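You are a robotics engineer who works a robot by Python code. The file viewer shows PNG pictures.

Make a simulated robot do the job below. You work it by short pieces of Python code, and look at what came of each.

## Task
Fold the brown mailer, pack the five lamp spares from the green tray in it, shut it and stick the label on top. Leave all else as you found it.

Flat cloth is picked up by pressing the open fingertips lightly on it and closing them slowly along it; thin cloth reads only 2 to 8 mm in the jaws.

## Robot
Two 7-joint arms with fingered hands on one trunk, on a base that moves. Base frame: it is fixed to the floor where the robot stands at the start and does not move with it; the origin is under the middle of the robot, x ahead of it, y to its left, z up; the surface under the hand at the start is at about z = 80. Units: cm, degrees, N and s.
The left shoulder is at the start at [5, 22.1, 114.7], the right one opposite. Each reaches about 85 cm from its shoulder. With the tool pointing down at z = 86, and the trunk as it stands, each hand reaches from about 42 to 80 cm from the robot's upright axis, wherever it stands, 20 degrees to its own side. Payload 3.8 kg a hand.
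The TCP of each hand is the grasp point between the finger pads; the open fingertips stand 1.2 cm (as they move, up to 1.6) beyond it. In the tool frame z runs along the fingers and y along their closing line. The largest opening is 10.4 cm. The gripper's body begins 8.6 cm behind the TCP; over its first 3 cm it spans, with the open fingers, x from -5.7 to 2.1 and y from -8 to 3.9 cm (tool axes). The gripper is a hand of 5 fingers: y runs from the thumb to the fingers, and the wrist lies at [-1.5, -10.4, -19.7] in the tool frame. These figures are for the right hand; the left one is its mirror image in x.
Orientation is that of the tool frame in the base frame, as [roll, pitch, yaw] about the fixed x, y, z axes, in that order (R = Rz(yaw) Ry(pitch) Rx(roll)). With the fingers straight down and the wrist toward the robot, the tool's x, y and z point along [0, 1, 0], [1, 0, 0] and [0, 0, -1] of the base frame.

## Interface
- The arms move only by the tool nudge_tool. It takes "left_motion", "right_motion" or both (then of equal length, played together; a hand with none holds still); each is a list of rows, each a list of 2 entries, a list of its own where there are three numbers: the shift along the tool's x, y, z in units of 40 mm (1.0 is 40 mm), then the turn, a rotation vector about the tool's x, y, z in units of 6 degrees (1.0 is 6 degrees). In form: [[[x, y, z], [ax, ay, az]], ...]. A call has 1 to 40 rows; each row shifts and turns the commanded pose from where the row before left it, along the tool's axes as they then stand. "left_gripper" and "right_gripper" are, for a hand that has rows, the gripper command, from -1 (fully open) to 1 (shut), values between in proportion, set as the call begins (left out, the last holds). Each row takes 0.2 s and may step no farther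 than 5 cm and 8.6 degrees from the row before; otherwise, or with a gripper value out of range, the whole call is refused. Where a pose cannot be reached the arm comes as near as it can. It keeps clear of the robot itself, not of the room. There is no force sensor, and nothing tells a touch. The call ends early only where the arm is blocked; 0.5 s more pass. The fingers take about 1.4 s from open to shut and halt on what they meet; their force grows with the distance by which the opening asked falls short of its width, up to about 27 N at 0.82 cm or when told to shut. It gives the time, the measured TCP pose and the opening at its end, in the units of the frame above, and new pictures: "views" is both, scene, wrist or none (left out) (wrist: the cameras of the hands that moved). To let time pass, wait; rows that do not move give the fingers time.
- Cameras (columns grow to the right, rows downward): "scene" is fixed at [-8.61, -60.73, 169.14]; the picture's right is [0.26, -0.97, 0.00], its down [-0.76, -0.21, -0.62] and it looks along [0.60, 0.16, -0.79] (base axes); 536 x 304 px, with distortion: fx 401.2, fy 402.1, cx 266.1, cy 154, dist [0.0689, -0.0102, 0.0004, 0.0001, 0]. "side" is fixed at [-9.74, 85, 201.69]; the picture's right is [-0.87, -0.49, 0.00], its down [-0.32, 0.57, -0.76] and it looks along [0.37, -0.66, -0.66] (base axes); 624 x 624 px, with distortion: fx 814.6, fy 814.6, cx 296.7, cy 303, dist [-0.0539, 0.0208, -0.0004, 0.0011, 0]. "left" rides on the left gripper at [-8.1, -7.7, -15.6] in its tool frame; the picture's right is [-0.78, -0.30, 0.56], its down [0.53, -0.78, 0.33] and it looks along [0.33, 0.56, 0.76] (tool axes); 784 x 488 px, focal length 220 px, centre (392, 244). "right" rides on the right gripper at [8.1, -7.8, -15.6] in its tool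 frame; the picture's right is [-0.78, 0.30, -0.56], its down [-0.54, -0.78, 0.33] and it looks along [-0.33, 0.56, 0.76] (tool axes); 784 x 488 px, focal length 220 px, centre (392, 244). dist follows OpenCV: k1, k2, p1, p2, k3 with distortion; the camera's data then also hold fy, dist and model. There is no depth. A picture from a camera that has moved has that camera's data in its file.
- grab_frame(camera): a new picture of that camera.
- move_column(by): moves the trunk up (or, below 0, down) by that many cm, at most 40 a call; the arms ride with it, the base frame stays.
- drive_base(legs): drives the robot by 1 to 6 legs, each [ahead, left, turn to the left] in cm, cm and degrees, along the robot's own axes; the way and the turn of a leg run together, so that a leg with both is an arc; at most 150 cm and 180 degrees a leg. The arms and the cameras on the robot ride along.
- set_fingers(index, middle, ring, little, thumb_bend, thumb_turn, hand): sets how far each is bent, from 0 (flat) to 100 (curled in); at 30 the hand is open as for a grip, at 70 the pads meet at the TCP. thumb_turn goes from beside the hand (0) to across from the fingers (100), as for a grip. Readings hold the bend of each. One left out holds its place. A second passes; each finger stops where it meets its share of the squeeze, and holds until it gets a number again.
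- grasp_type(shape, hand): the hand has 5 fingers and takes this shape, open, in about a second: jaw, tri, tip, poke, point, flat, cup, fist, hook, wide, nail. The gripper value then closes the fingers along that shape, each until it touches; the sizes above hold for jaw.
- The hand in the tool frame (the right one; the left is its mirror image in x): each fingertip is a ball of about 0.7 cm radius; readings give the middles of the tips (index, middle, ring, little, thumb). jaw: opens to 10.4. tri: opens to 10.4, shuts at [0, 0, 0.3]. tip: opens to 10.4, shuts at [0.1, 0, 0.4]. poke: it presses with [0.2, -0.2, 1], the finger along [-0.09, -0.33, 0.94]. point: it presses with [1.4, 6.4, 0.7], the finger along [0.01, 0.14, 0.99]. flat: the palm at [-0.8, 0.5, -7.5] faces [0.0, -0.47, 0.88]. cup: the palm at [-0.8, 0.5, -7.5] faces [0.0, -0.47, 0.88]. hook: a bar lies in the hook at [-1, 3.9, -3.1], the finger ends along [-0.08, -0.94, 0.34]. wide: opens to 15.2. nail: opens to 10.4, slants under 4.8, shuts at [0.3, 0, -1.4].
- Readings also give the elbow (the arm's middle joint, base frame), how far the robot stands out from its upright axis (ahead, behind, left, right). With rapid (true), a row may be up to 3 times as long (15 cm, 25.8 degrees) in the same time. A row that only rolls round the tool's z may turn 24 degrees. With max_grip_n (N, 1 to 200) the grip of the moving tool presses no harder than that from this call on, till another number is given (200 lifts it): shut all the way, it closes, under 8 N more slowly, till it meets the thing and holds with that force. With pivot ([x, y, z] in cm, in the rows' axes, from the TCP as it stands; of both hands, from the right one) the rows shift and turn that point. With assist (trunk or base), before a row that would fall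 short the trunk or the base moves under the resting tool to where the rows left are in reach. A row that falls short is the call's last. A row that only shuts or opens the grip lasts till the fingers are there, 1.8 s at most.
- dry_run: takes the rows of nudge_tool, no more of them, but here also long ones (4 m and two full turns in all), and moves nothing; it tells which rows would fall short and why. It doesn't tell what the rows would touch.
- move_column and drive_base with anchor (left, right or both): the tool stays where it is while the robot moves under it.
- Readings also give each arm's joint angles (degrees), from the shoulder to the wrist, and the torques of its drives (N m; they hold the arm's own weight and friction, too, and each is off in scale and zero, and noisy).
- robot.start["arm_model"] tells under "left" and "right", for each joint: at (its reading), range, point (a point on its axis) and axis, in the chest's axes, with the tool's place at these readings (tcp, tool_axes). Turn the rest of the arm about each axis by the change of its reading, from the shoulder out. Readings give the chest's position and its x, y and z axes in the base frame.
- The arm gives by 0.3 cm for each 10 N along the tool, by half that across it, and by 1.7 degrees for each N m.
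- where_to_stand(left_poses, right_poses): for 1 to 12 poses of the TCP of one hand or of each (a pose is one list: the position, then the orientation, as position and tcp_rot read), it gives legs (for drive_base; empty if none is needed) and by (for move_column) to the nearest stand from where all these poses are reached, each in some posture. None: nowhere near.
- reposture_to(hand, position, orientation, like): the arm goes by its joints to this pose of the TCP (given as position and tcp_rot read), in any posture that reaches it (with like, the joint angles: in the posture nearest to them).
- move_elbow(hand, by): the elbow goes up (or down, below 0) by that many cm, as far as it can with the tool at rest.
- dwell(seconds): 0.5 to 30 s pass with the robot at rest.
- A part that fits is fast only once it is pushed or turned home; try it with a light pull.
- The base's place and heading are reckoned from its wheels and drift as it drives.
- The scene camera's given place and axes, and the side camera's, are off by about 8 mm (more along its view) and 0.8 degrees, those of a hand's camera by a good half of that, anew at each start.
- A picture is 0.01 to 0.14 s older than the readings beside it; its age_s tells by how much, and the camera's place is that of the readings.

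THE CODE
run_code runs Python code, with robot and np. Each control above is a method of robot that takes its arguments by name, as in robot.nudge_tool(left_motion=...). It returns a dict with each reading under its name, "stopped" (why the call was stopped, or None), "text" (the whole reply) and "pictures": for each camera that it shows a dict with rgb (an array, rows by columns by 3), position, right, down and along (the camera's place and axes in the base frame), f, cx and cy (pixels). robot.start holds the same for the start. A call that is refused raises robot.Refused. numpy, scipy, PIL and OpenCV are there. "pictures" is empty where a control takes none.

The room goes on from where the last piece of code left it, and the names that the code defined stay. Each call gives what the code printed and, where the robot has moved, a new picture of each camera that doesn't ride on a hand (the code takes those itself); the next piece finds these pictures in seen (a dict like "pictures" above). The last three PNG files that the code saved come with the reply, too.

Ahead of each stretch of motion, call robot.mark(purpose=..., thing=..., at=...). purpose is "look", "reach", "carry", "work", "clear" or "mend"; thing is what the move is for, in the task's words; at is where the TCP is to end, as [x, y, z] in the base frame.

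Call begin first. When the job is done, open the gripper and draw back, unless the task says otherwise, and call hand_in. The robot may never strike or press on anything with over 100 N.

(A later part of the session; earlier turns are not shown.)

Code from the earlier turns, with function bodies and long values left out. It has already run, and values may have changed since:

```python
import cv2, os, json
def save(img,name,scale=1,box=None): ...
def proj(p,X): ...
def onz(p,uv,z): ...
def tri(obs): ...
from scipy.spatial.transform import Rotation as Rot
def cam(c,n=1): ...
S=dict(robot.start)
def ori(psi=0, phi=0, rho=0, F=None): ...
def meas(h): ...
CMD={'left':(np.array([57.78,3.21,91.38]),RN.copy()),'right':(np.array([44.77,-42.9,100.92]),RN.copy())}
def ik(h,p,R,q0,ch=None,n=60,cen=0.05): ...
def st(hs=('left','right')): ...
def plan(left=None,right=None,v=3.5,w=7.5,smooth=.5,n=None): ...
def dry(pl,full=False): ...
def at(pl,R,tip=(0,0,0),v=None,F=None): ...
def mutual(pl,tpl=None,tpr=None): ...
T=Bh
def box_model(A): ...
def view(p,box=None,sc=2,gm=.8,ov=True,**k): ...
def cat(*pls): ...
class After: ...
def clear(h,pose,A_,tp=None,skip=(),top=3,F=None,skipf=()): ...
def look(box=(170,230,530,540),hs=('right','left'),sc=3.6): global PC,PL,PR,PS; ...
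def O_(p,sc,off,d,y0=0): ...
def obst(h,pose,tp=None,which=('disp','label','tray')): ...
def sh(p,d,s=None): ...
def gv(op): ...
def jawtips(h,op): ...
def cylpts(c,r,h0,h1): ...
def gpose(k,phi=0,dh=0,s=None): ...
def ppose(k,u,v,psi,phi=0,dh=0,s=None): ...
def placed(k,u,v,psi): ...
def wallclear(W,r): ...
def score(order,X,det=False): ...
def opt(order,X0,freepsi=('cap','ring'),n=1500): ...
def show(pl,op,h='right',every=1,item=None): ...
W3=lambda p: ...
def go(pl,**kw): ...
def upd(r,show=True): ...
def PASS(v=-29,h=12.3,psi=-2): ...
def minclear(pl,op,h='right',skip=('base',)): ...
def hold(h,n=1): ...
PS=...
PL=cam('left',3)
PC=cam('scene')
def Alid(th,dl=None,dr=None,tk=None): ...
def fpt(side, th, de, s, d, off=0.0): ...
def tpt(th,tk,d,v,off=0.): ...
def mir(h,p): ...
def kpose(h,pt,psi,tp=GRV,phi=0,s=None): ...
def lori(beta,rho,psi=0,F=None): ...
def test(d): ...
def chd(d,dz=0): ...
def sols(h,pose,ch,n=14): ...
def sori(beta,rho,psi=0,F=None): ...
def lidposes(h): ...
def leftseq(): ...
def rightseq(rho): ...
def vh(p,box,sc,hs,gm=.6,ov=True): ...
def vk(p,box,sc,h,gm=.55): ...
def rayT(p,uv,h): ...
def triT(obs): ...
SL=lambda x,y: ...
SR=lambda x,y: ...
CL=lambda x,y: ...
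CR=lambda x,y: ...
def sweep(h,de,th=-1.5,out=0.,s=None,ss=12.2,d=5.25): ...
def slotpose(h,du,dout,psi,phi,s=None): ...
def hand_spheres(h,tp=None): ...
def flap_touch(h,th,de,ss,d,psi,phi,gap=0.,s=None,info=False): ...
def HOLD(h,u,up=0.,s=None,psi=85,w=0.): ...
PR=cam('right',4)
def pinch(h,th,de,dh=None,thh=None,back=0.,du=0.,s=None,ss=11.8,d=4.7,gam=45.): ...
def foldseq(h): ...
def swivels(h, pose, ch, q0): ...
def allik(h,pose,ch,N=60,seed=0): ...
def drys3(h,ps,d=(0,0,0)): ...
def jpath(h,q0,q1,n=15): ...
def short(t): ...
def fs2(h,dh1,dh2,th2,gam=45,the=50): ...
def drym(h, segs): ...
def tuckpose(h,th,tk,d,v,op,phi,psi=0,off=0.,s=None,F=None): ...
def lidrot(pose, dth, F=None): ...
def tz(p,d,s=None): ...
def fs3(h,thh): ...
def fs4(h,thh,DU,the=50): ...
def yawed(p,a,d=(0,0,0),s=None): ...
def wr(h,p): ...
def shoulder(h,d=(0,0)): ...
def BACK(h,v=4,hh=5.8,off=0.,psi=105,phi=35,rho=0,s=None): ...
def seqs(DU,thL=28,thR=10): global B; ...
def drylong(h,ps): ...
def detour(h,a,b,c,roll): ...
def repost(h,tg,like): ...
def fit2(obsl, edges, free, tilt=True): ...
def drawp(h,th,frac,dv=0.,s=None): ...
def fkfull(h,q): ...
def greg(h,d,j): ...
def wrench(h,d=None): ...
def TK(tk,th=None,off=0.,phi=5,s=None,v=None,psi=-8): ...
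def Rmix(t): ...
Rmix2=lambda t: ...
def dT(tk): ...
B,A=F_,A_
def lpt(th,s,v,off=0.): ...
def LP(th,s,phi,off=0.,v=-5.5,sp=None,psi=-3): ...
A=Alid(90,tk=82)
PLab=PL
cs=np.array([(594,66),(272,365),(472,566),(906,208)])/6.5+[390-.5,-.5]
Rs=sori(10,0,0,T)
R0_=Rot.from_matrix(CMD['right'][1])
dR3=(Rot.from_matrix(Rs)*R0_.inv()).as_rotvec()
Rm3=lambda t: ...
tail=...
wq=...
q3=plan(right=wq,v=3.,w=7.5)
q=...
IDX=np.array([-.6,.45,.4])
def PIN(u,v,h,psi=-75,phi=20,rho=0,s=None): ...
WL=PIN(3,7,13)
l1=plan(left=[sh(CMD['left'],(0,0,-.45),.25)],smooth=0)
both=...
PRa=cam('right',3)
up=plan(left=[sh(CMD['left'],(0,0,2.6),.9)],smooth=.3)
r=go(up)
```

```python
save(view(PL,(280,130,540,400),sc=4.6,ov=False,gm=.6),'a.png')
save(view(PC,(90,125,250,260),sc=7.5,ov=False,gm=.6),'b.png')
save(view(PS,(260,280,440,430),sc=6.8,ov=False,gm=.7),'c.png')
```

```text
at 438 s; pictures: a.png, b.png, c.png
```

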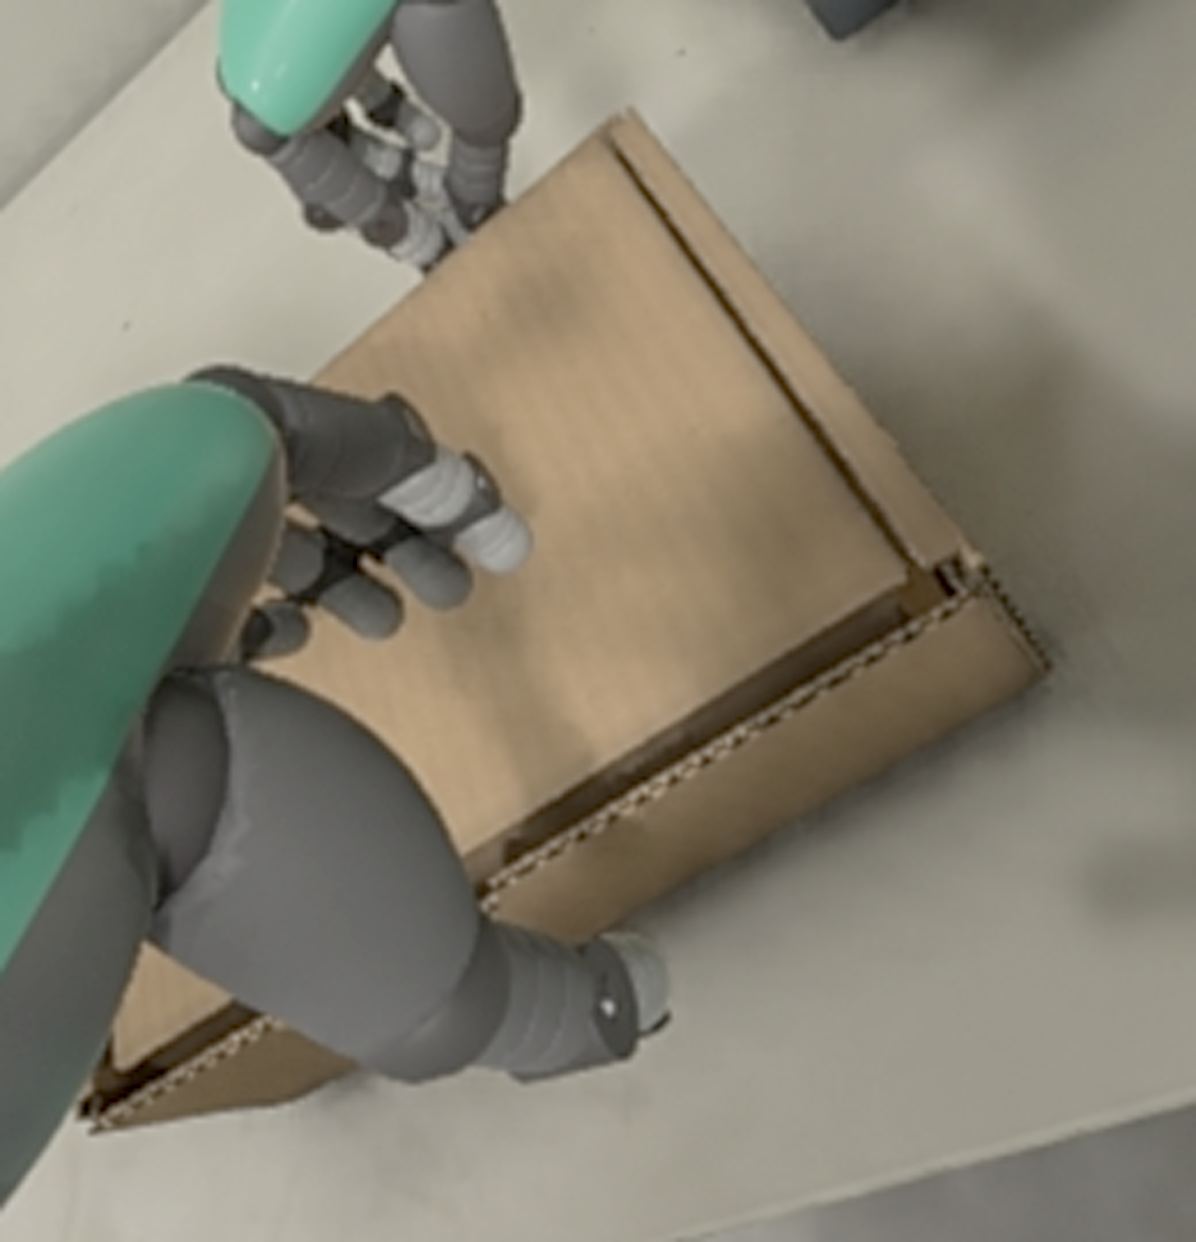

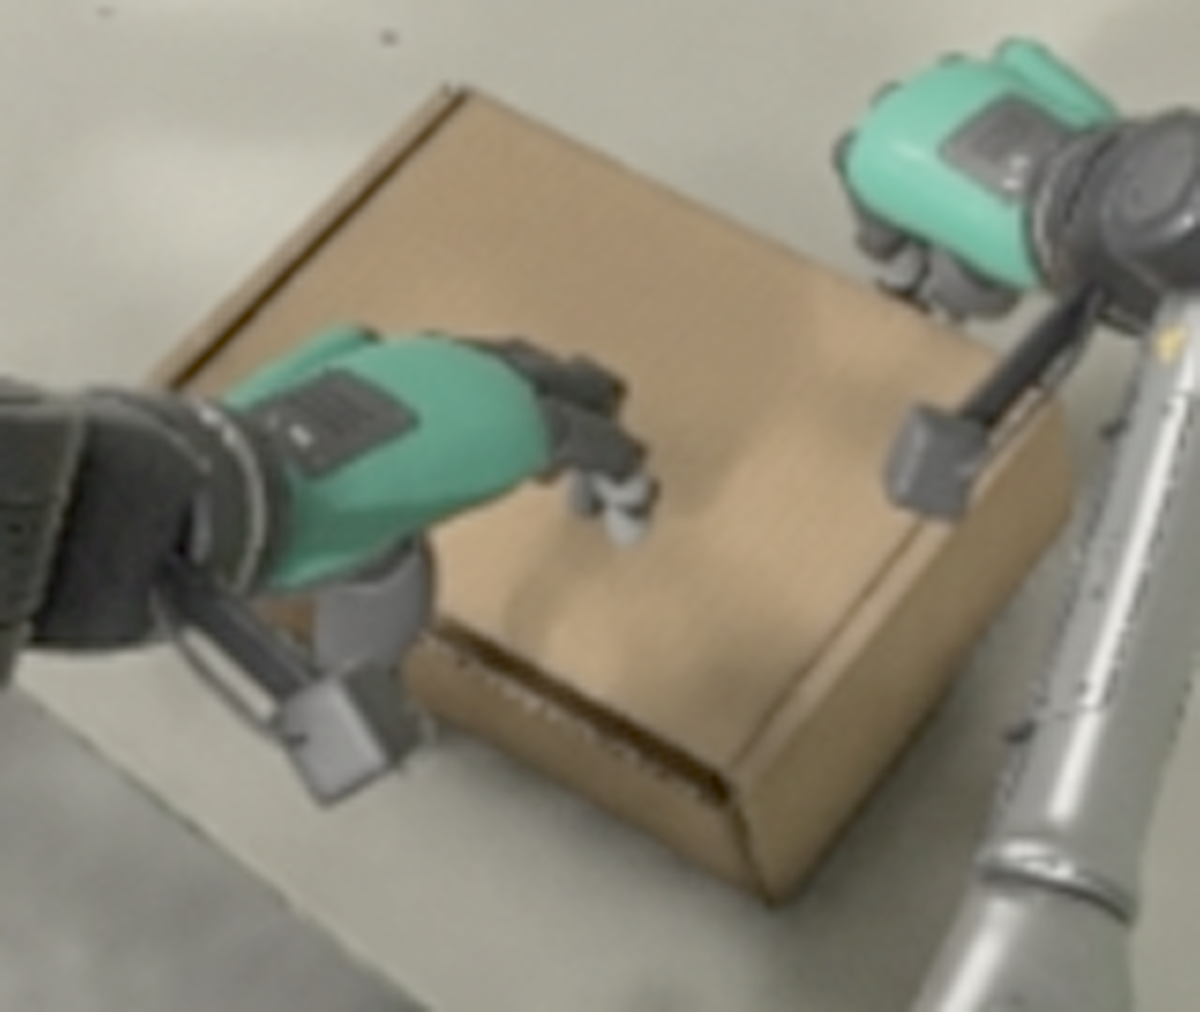

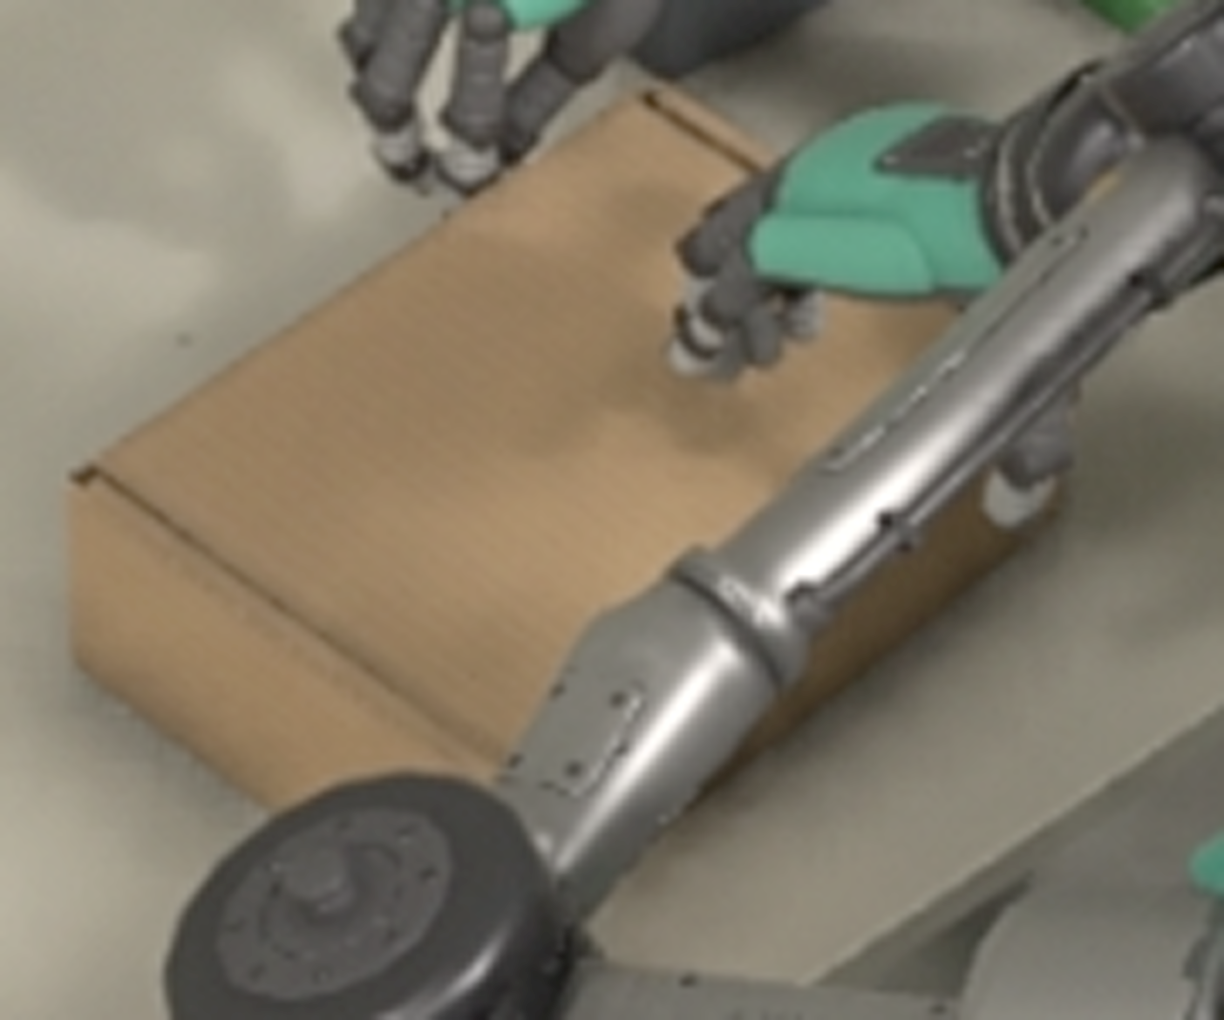

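```python
ob=O_(PL,4.6,(280,130),[(('lid',3),(910,574)),(('lid',2),(120,1068)),(('sR',2),(630,110)),(('front',3),(983,588)),(('sR',3),(968,548)),(('sR',0),(1052,662)),(('front',2),(93,1126)),(('sL',3),(80,1108)),(('front',1),(305,1095))])
ob+=O_(PC,7.5,(90,125),[(('sL',2),(442,90)),(('lid',1),(472,88)),(('front',3),(722,808)),(('sR',0),(780,905)),(('sR',1),(1074,500)),(('lid',3),(722,772))])
ob+=O_(PS,6.8,(260,280),[(('sL',2),(72,482)),(('sL',1),(75,660)),(('front',0),(1058,520)),(('lid',1),(98,465)),(('lid',0),(635,92))])
ob+=O_(PR,1.6,(0,0),[(('sR',2),(622,592)),(('sR',1),(515,618)),(('lid',1),(615,245))])
ed=O_(PR,1.6,(0,0),[(('front',2,3),(10,153)),(('front',2,3),(300,53)),(('lid',2,3),(5,250)),(('lid',2,3),(310,100))])
F_,A_,w_=fit2(ob,ed,['lid','front','back'],False)
M=box_model(A_);print('front top',M['front'][2].round(2),'hinge',M['lid'][0].round(2),'lid front',M['lid'][2].round(2))
```

```text
in B0 [5.94 0.74 0.  ] yaw 0.23 tilt [ 0. -0.] {'lid': 92.0, 'front': 84.4, 'back': 88.8} theta 90.8 resid [1.8 0.8 1.7 0.9 3.7 3.7 1.7 1.8 1.  3.  2.  1.  1.7 2.1 1.3 2.3 1.9 1.4 0.7 1.1 5.5 4.8 0.6 0.1 1.8 0.1 0.1]
front top [-9.05 12.55  7.57] hinge [  8.58 -11.8    7.5 ] lid front [-7.85 11.8   7.27]
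at 438 s; pictures: none, as the robot has not moved
```

```python
B,A=F_,A_;WL=PIN(3,7,13)
R0_=Rot.from_matrix(CMD['right'][1]);dR3=(Rot.from_matrix(Rs)*R0_.inv()).as_rotvec()
wq=[sh(CMD['right'],(1.2,-1,4.5)),(T.w((5,-24,15)),Rm3(.25)),(T.w((1,-31,14)),Rm3(.65)),at((1.5,-33,9.8),Rs,F=T),at((4.5,-33,8.2),Rs,F=T)]
both=plan(left=[at((-4,3,14),ori(-30,10)),WL],right=wq,v=3.,w=7.5)
print(len(both['left']),mutual(both,None,jawtips('right',3.)),mutual(both,'shut',jawtips('right',3.)))
print([clear('left',p,A,'shut',top=1)[0][0] for p in both['left'][:8]],[clear('right',p,A,jawtips('right',2.6),top=1)[0][0] for p in both['right'][:8]],min(obst('right',p,jawtips('right',3.))[0] for p in both['right']))
robot.mark(purpose='reach',thing='the label',at=[round(float(x),1) for x in both['right'][-1][0]])
k=4
r=go({h:both[h][:k] for h in both})
r=go({h:both[h][k:] for h in both},left_gripper=1,right_gripper=gv(2.6),max_grip_n=15);print(r['stopped']);st()
look(box=(230,200,500,460),sc=4.6);save(view(PC,(70,70,400,300),sc=3.8),'c.png')
```

```text
22 (8.7, 0, 'palm', 'cam') (8.7, 0, 'palm', 'cam')
[2.0, 2.2, 2.7, 3.2, 3.7, 4.2, 4.7, 5.2] [0.3, 1.6, 2.8, 3.3, 4.3, 5.0, 5.6, 5.8] (3.4, 'label', 'middle')
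None
left tcp [ 3.39  7.83 13.14] err [-0.05  0.13 -0.08] rot err [0.04 0.22 0.18] gap 0.0 bend [70.0, 72.0, 71.0, 45.0, 71.0, 100.0]
   tips [[2.85, 7.34, 12.87], [4.39, 7.96, 12.93], [6.11, 8.1, 13.27], [8.55, 5.53, 15.69], [3.26, 8.06, 12.85]]
   q [65.9, 51.9, -57.9, 91.5, 110.1, -52.3, -48.3] elbow [24.29, 24.13, 105.79]
right tcp [  5.83 -24.48   7.97] err [ 0.12  0.14 -0.23] rot err [0.02 0.2  0.03] gap 2.47 bend [60.0, 60.0, 60.0, 60.0, 61.0, 100.0]
   tips [[5.79, -25.12, 5.92], [5.96, -23.31, 5.93], [5.76, -21.62, 6.0], [4.51, -20.04, 5.9], [6.45, -24.56, 10.01]]
   q [70.0, 52.9, -79.3, 108.7, -148.5, 62.3, 66.9] elbow [-7.19, -57.38, 106.29]
at 444 s; pictures: scene, side, hc.png, side.png, c.png
```

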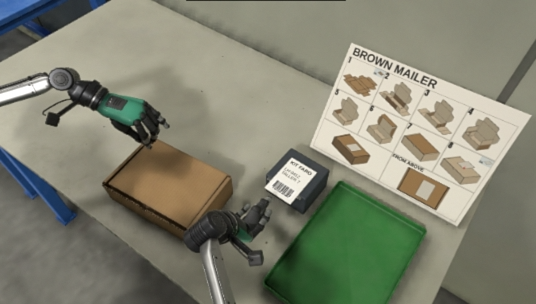

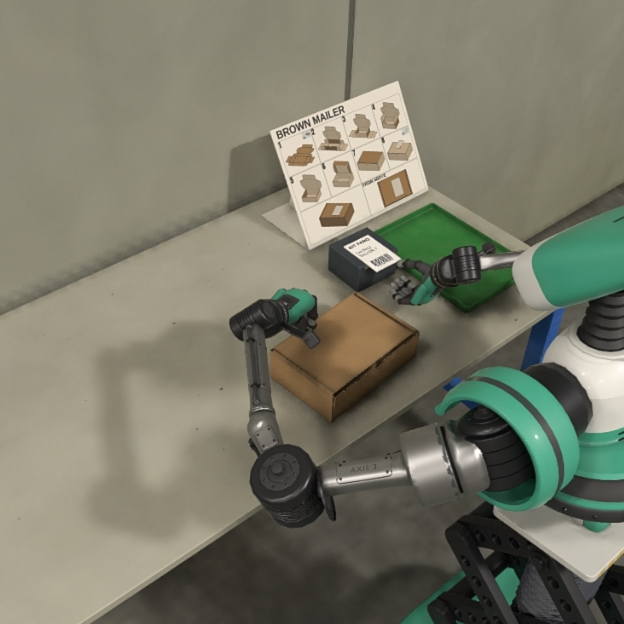

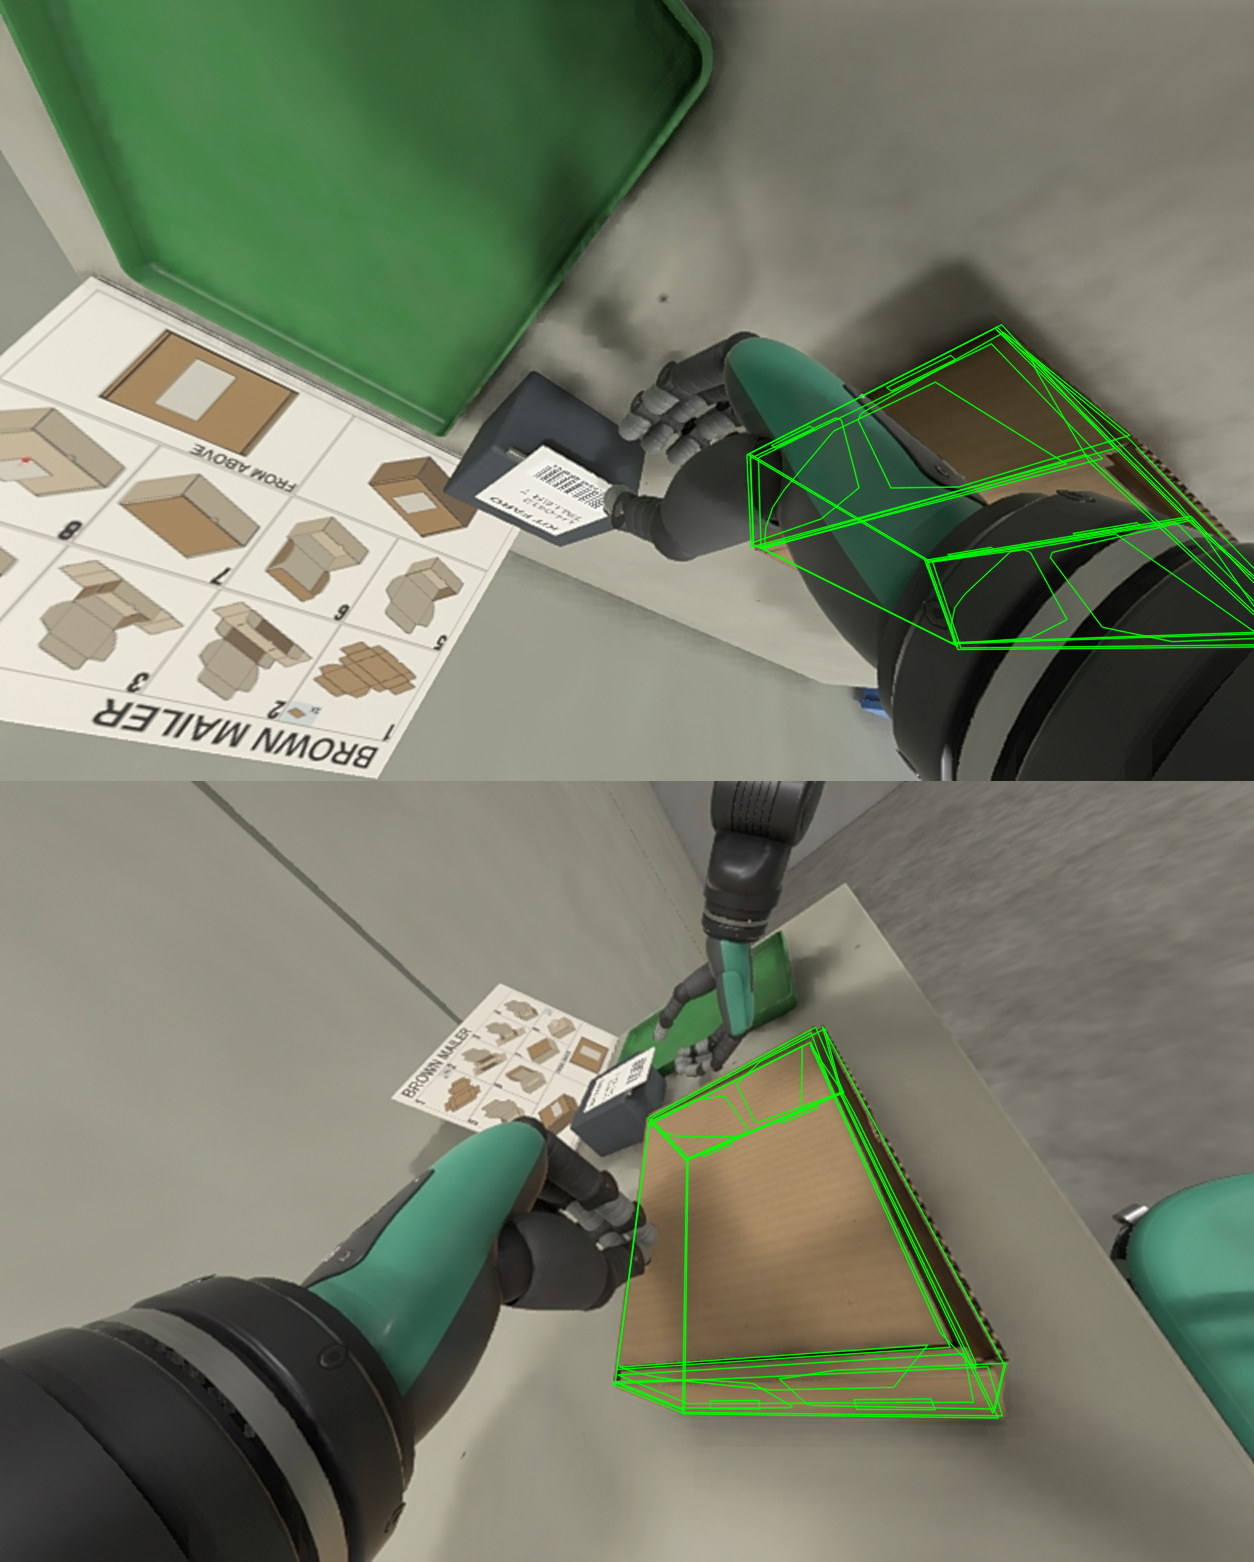

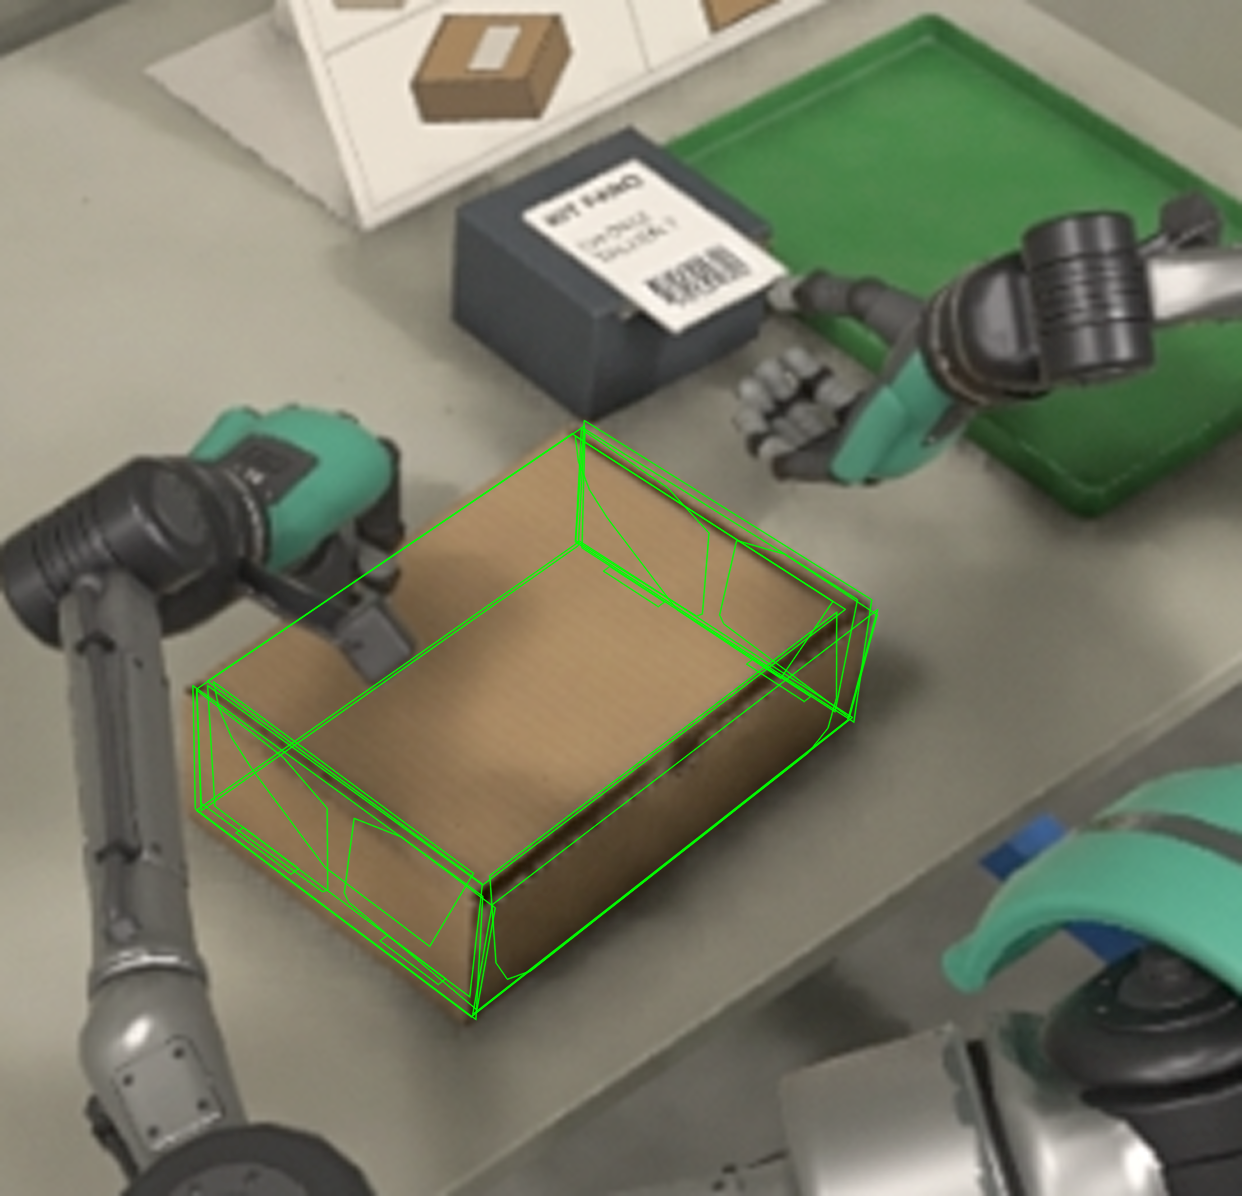

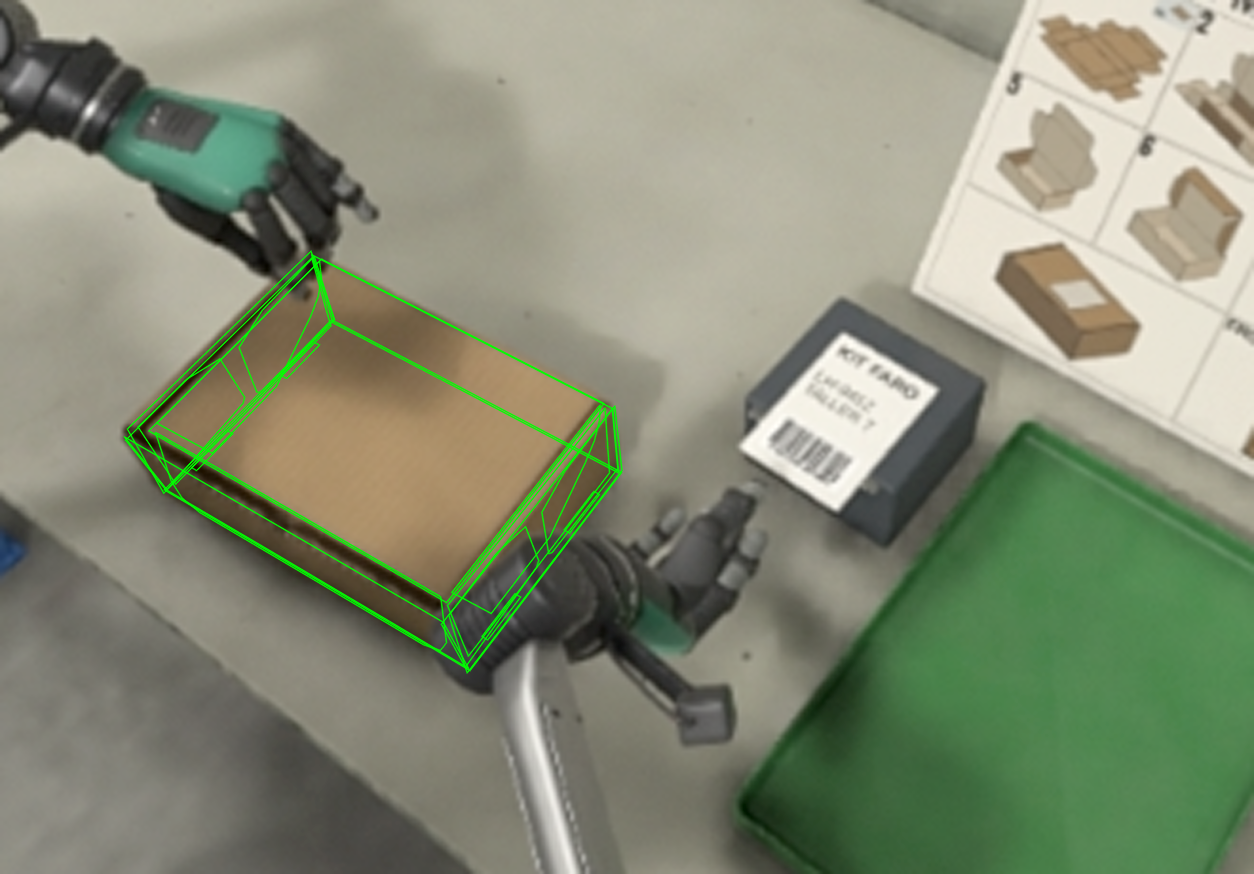

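```python
save(view(PR,(260,220,430,360),sc=7,ov=False,gm=.7),'a.png')
save(view(PL,(345,140,455,240),sc=10,ov=False,gm=.7),'b.png')
# card: rectify by its four corners seen in the stored picture
Hc=None
im=PR['rgb'];src=np.float32([[167,331],[299,393],[249,455],[99,392]])/1.6-.5
dst=np.float32([[1000,760],[200,760],[200,230],[1000,230]])
Hc=cv2.getPerspectiveTransform(src,dst);save(cv2.warpPerspective(im,Hc,(1200,900),flags=cv2.INTER_CUBIC),'c.png')
```

```text
at 444 s; pictures: a.png, b.png, c.png
```

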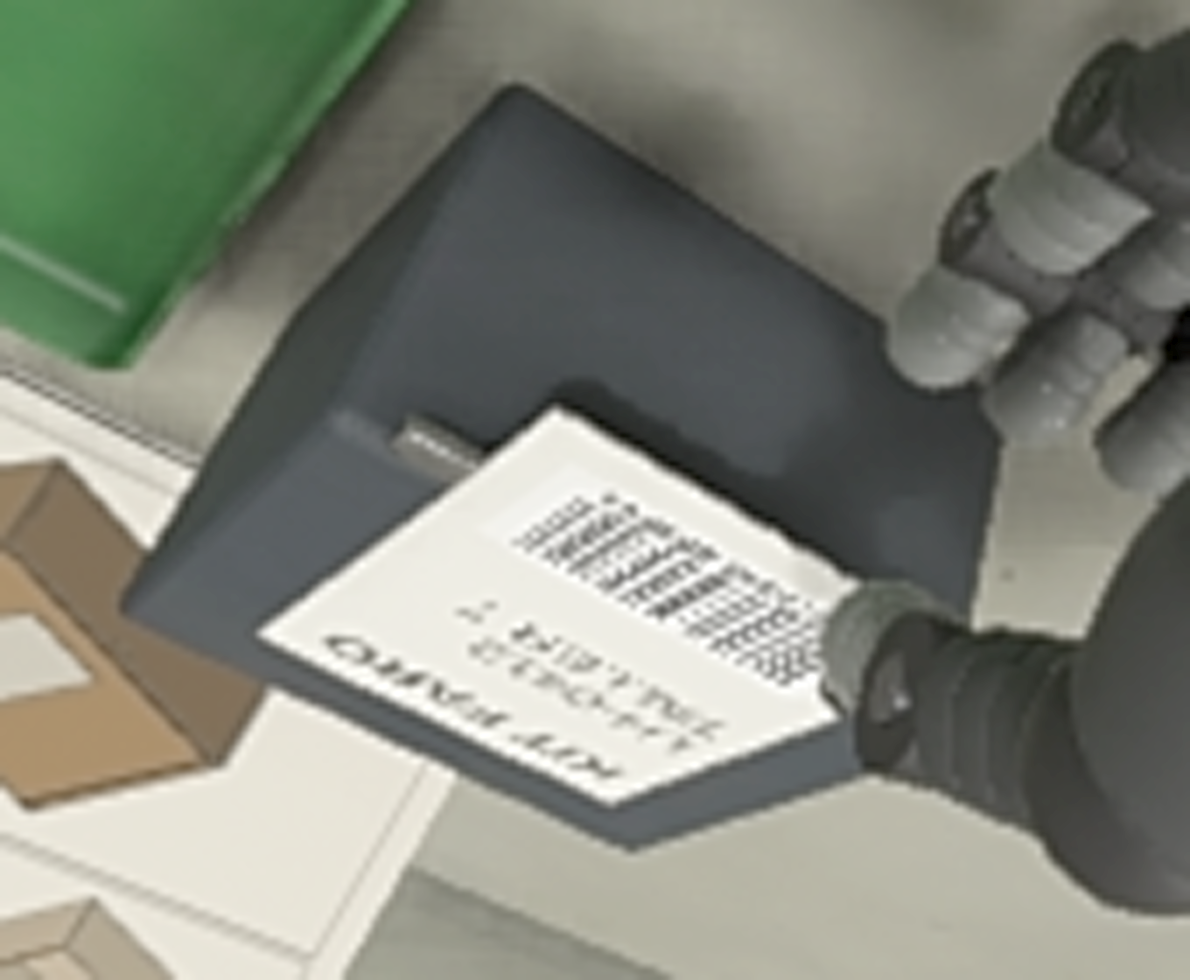

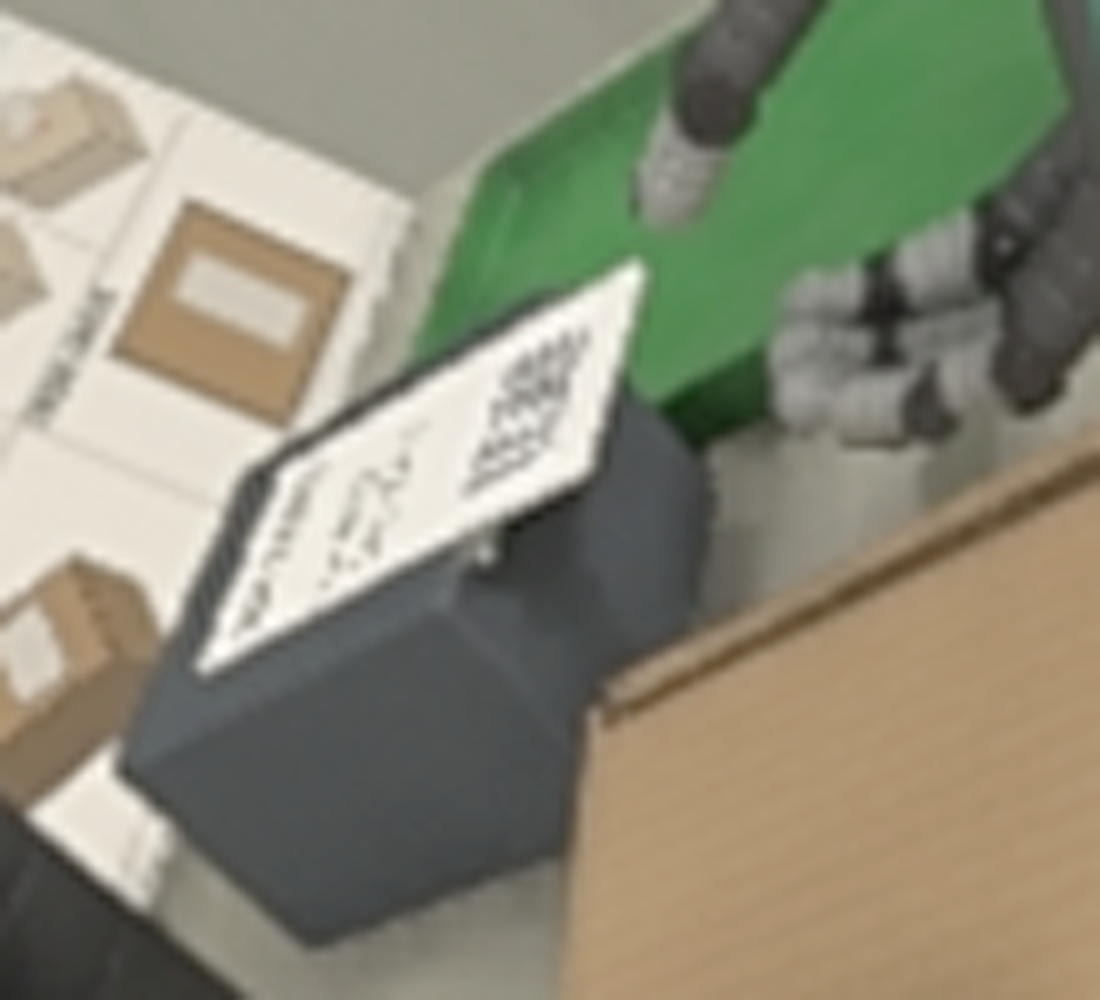

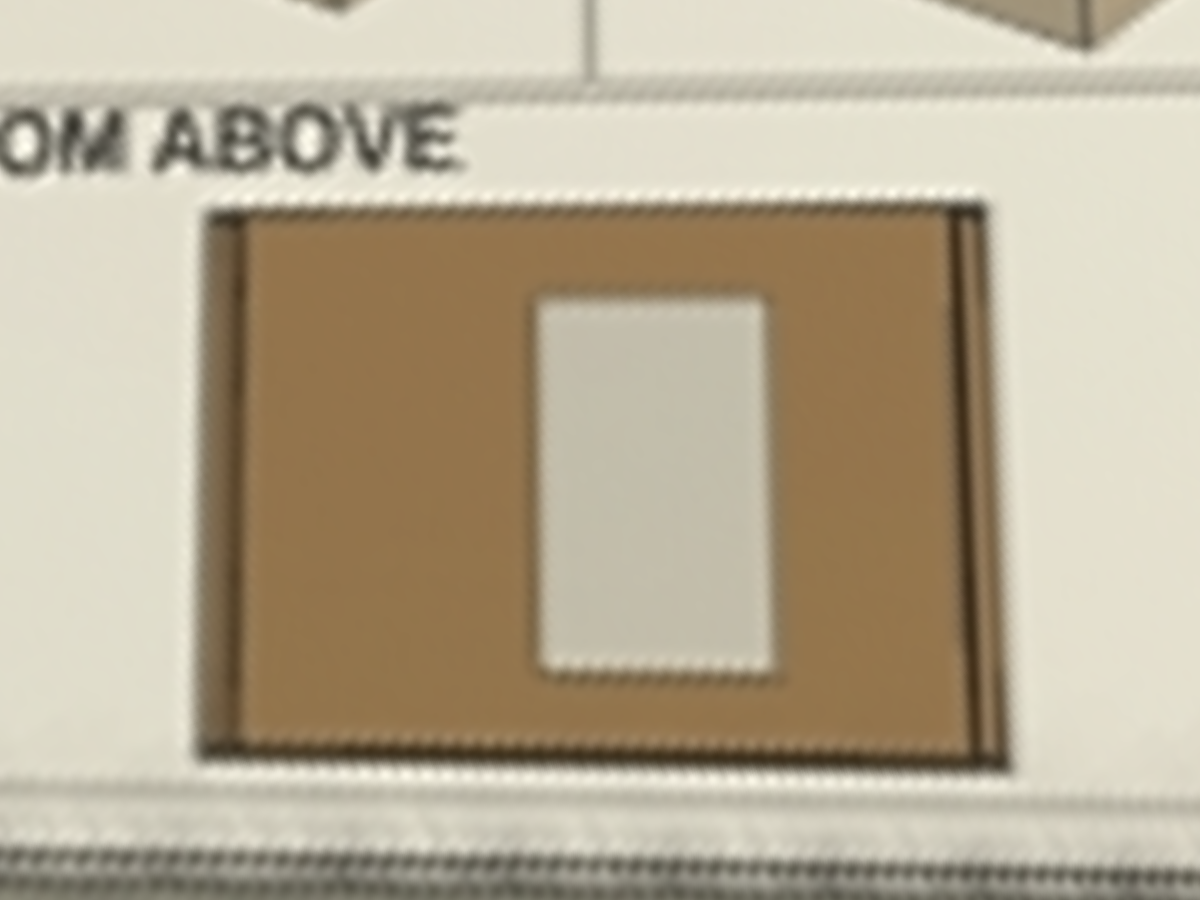

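```python
def px(u,sc,off): return (off[0]+u[0]/sc-.5,off[1]+u[1]/sc-.5)
cR=dict(nr=(555,405),fr=(255,635),fl=(612,806));cL=dict(nr=(642,258),nl=(592,478),fl=(195,675),fr=(280,467))
cS=dict(fl=(522,215),fr=(636,158),nr=(790,271),nl=(677,333));cC=dict(fl=(843,333),fr=(941,386),nr=(838,511),nl=(739,448))
cP=dict(fr=(594,66),fl=(272,365),nl=(472,566),nr=(906,208))
LC={}
for k in('nl','nr','fl','fr'):
    o=[(PL,px(cL[k],10,(345,140))),(PS,px(cS[k],4.6,(230,200))),(PC,px(cC[k],3.8,(70,70))),(PLab,px(cP[k],6.5,(390,0)))]
    if k in cR:o.append((PR,px(cR[k],7,(260,220))))
    X,e=tri(o);LC[k]=T.l(X);print(k,LC[k].round(2),np.round(e,2), 'R-only on 7.45:',T.l(onz(PR,[px(cR[k],7,(260,220))],87.45)).round(2) if k in cR else '')
X,e=tri([(PR,px((410,418),7,(260,220))),(PLab,px((893,117),6.5,(390,0)))]);print('peel right',T.l(X).round(2),e)
X,e=tri([(PL,px((487,555),10,(345,140))),(PLab,px((366,560),6.5,(390,0)))]);print('peel left',T.l(X).round(2),e)
X,e=tri([(PR,px((335,412),7,(260,220))),(PLab,px((912,65),6.5,(390,0)))]);print('disp top right front',T.l(X).round(2),e)
print('disp bottom right front',T.l(onz(PR,[px((515,85),7,(260,220))],80)).round(2))
th=np.array(S['right_fingertips'])@meas('right')[1].T+meas('right')[0];print(T.l(th).round(2));print((proj(PL,th)-[345,140]+.5)*10)
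```

```text
nl [  8.49 -29.14   7.4 ] [0.14 0.09 0.15 0.1 ] R-only on 7.45: 
nr [  8.32 -36.75   7.56] [0.22 0.14 0.14 0.2  0.06] R-only on 7.45: [[  8.41 -36.68   7.45]]
fl [ 19.92 -29.38   7.68] [0.11 0.12 0.06 0.2  0.09] R-only on 7.45: [[ 20.75 -28.97   7.45]]
fr [ 19.8  -37.08   7.74] [0.24 0.1  0.29 0.27 0.07] R-only on 7.45: [[ 20.45 -36.93   7.45]]
peel right [ 10.61 -37.94   7.41] [0.02059387386682166, 0.02059387386680188]
peel left [ 10.7  -28.05   7.56] [0.040646644211315114, 0.04064664421129796]
disp top right front [ 11.5  -38.76   7.4 ] [0.017923018472998938, 0.017923018472993667]
disp bottom right front [[ 12.06 -38.69   0.  ]]
[[  4.63 -33.49   5.92]
 [  4.63 -31.68   5.93]
 [  4.28 -30.01   6.  ]
 [  2.89 -28.55   5.9 ]
 [  5.23 -32.87  10.01]]
[[808.62 327.09]
 [799.47 376.77]
 [803.92 415.06]
 [860.82 430.83]
 [668.11 203.92]]
at 444 s; pictures: none, as the robot has not moved
```

```python
Rg=sori(5,0,-1.4,T)
G=at((9.68,-32.95,7.5+.17),Rg,(0,0,.36),F=T)
pl=plan(right=[G],v=1.3)
print(len(pl['right']),drylong('right',pl['right']+[at((6,-33,9),Rg,F=T),at((4,-28,14),sori(12,0,0,T),F=T),at((-4,-8,15),sori(20,0)),at((-4.2,-1.9,11),sori(22,0)),at((-9,-1.9,12),sori(22,0))]))
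robot.mark(purpose='reach',thing='the label',at=[round(float(x),1) for x in G[0]])
r=go(pl,right_gripper=gv(1.8));print(r['stopped']);st()
th=np.array(S['right_fingertips'])@meas('right')[1].T+meas('right')[0];print(T.l(th).round(2))
PR=cam('right',4);PL=cam('left',3);PS=cam('side');PC=cam('scene')
save(view(PR,(260,200,460,360),sc=6,ov=False,gm=.7),'a.png');save(view(PL,(345,140,455,240),sc=10,ov=False,gm=.7),'b.png');save(view(PS,(320,220,440,310),sc=9,ov=False),'c.png')
```

```text
6 OK
None
left tcp [ 3.4   7.85 13.13] err [-0.04  0.16 -0.09] rot err [0.04 0.22 0.18] gap 0.0 bend [70.0, 72.0, 71.0, 51.0, 70.0, 100.0]
   tips [[2.87, 7.36, 12.86], [4.42, 7.96, 12.85], [6.12, 8.13, 13.26], [8.33, 6.22, 15.44], [3.27, 8.08, 12.84]]
   q [65.9, 51.9, -57.9, 91.5, 110.1, -52.3, -48.3] elbow [24.59, 23.93, 105.59]
right tcp [ 10.55 -24.95   7.82] err [0.04 0.05 0.12] rot err [0.31 0.06 0.13] gap 1.84 bend [63.0, 63.0, 63.0, 63.0, 63.0, 100.0]
   tips [[10.75, -25.57, 6.19], [10.92, -23.83, 6.2], [10.67, -22.09, 6.19], [9.57, -20.51, 6.01], [11.0, -25.05, 9.51]]
   q [69.2, 46.7, -78.6, 98.0, -154.3, 57.3, 67.9] elbow [-4.27, -55.84, 104.86]
[[  9.61 -33.48   6.19]
 [  9.61 -31.73   6.2 ]
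 [  9.21 -30.02   6.19]
 [  7.97 -28.56   6.01]
 [  9.81 -32.95   9.51]]
at 446 s; pictures: scene, side, a.png, b.png, c.png
```

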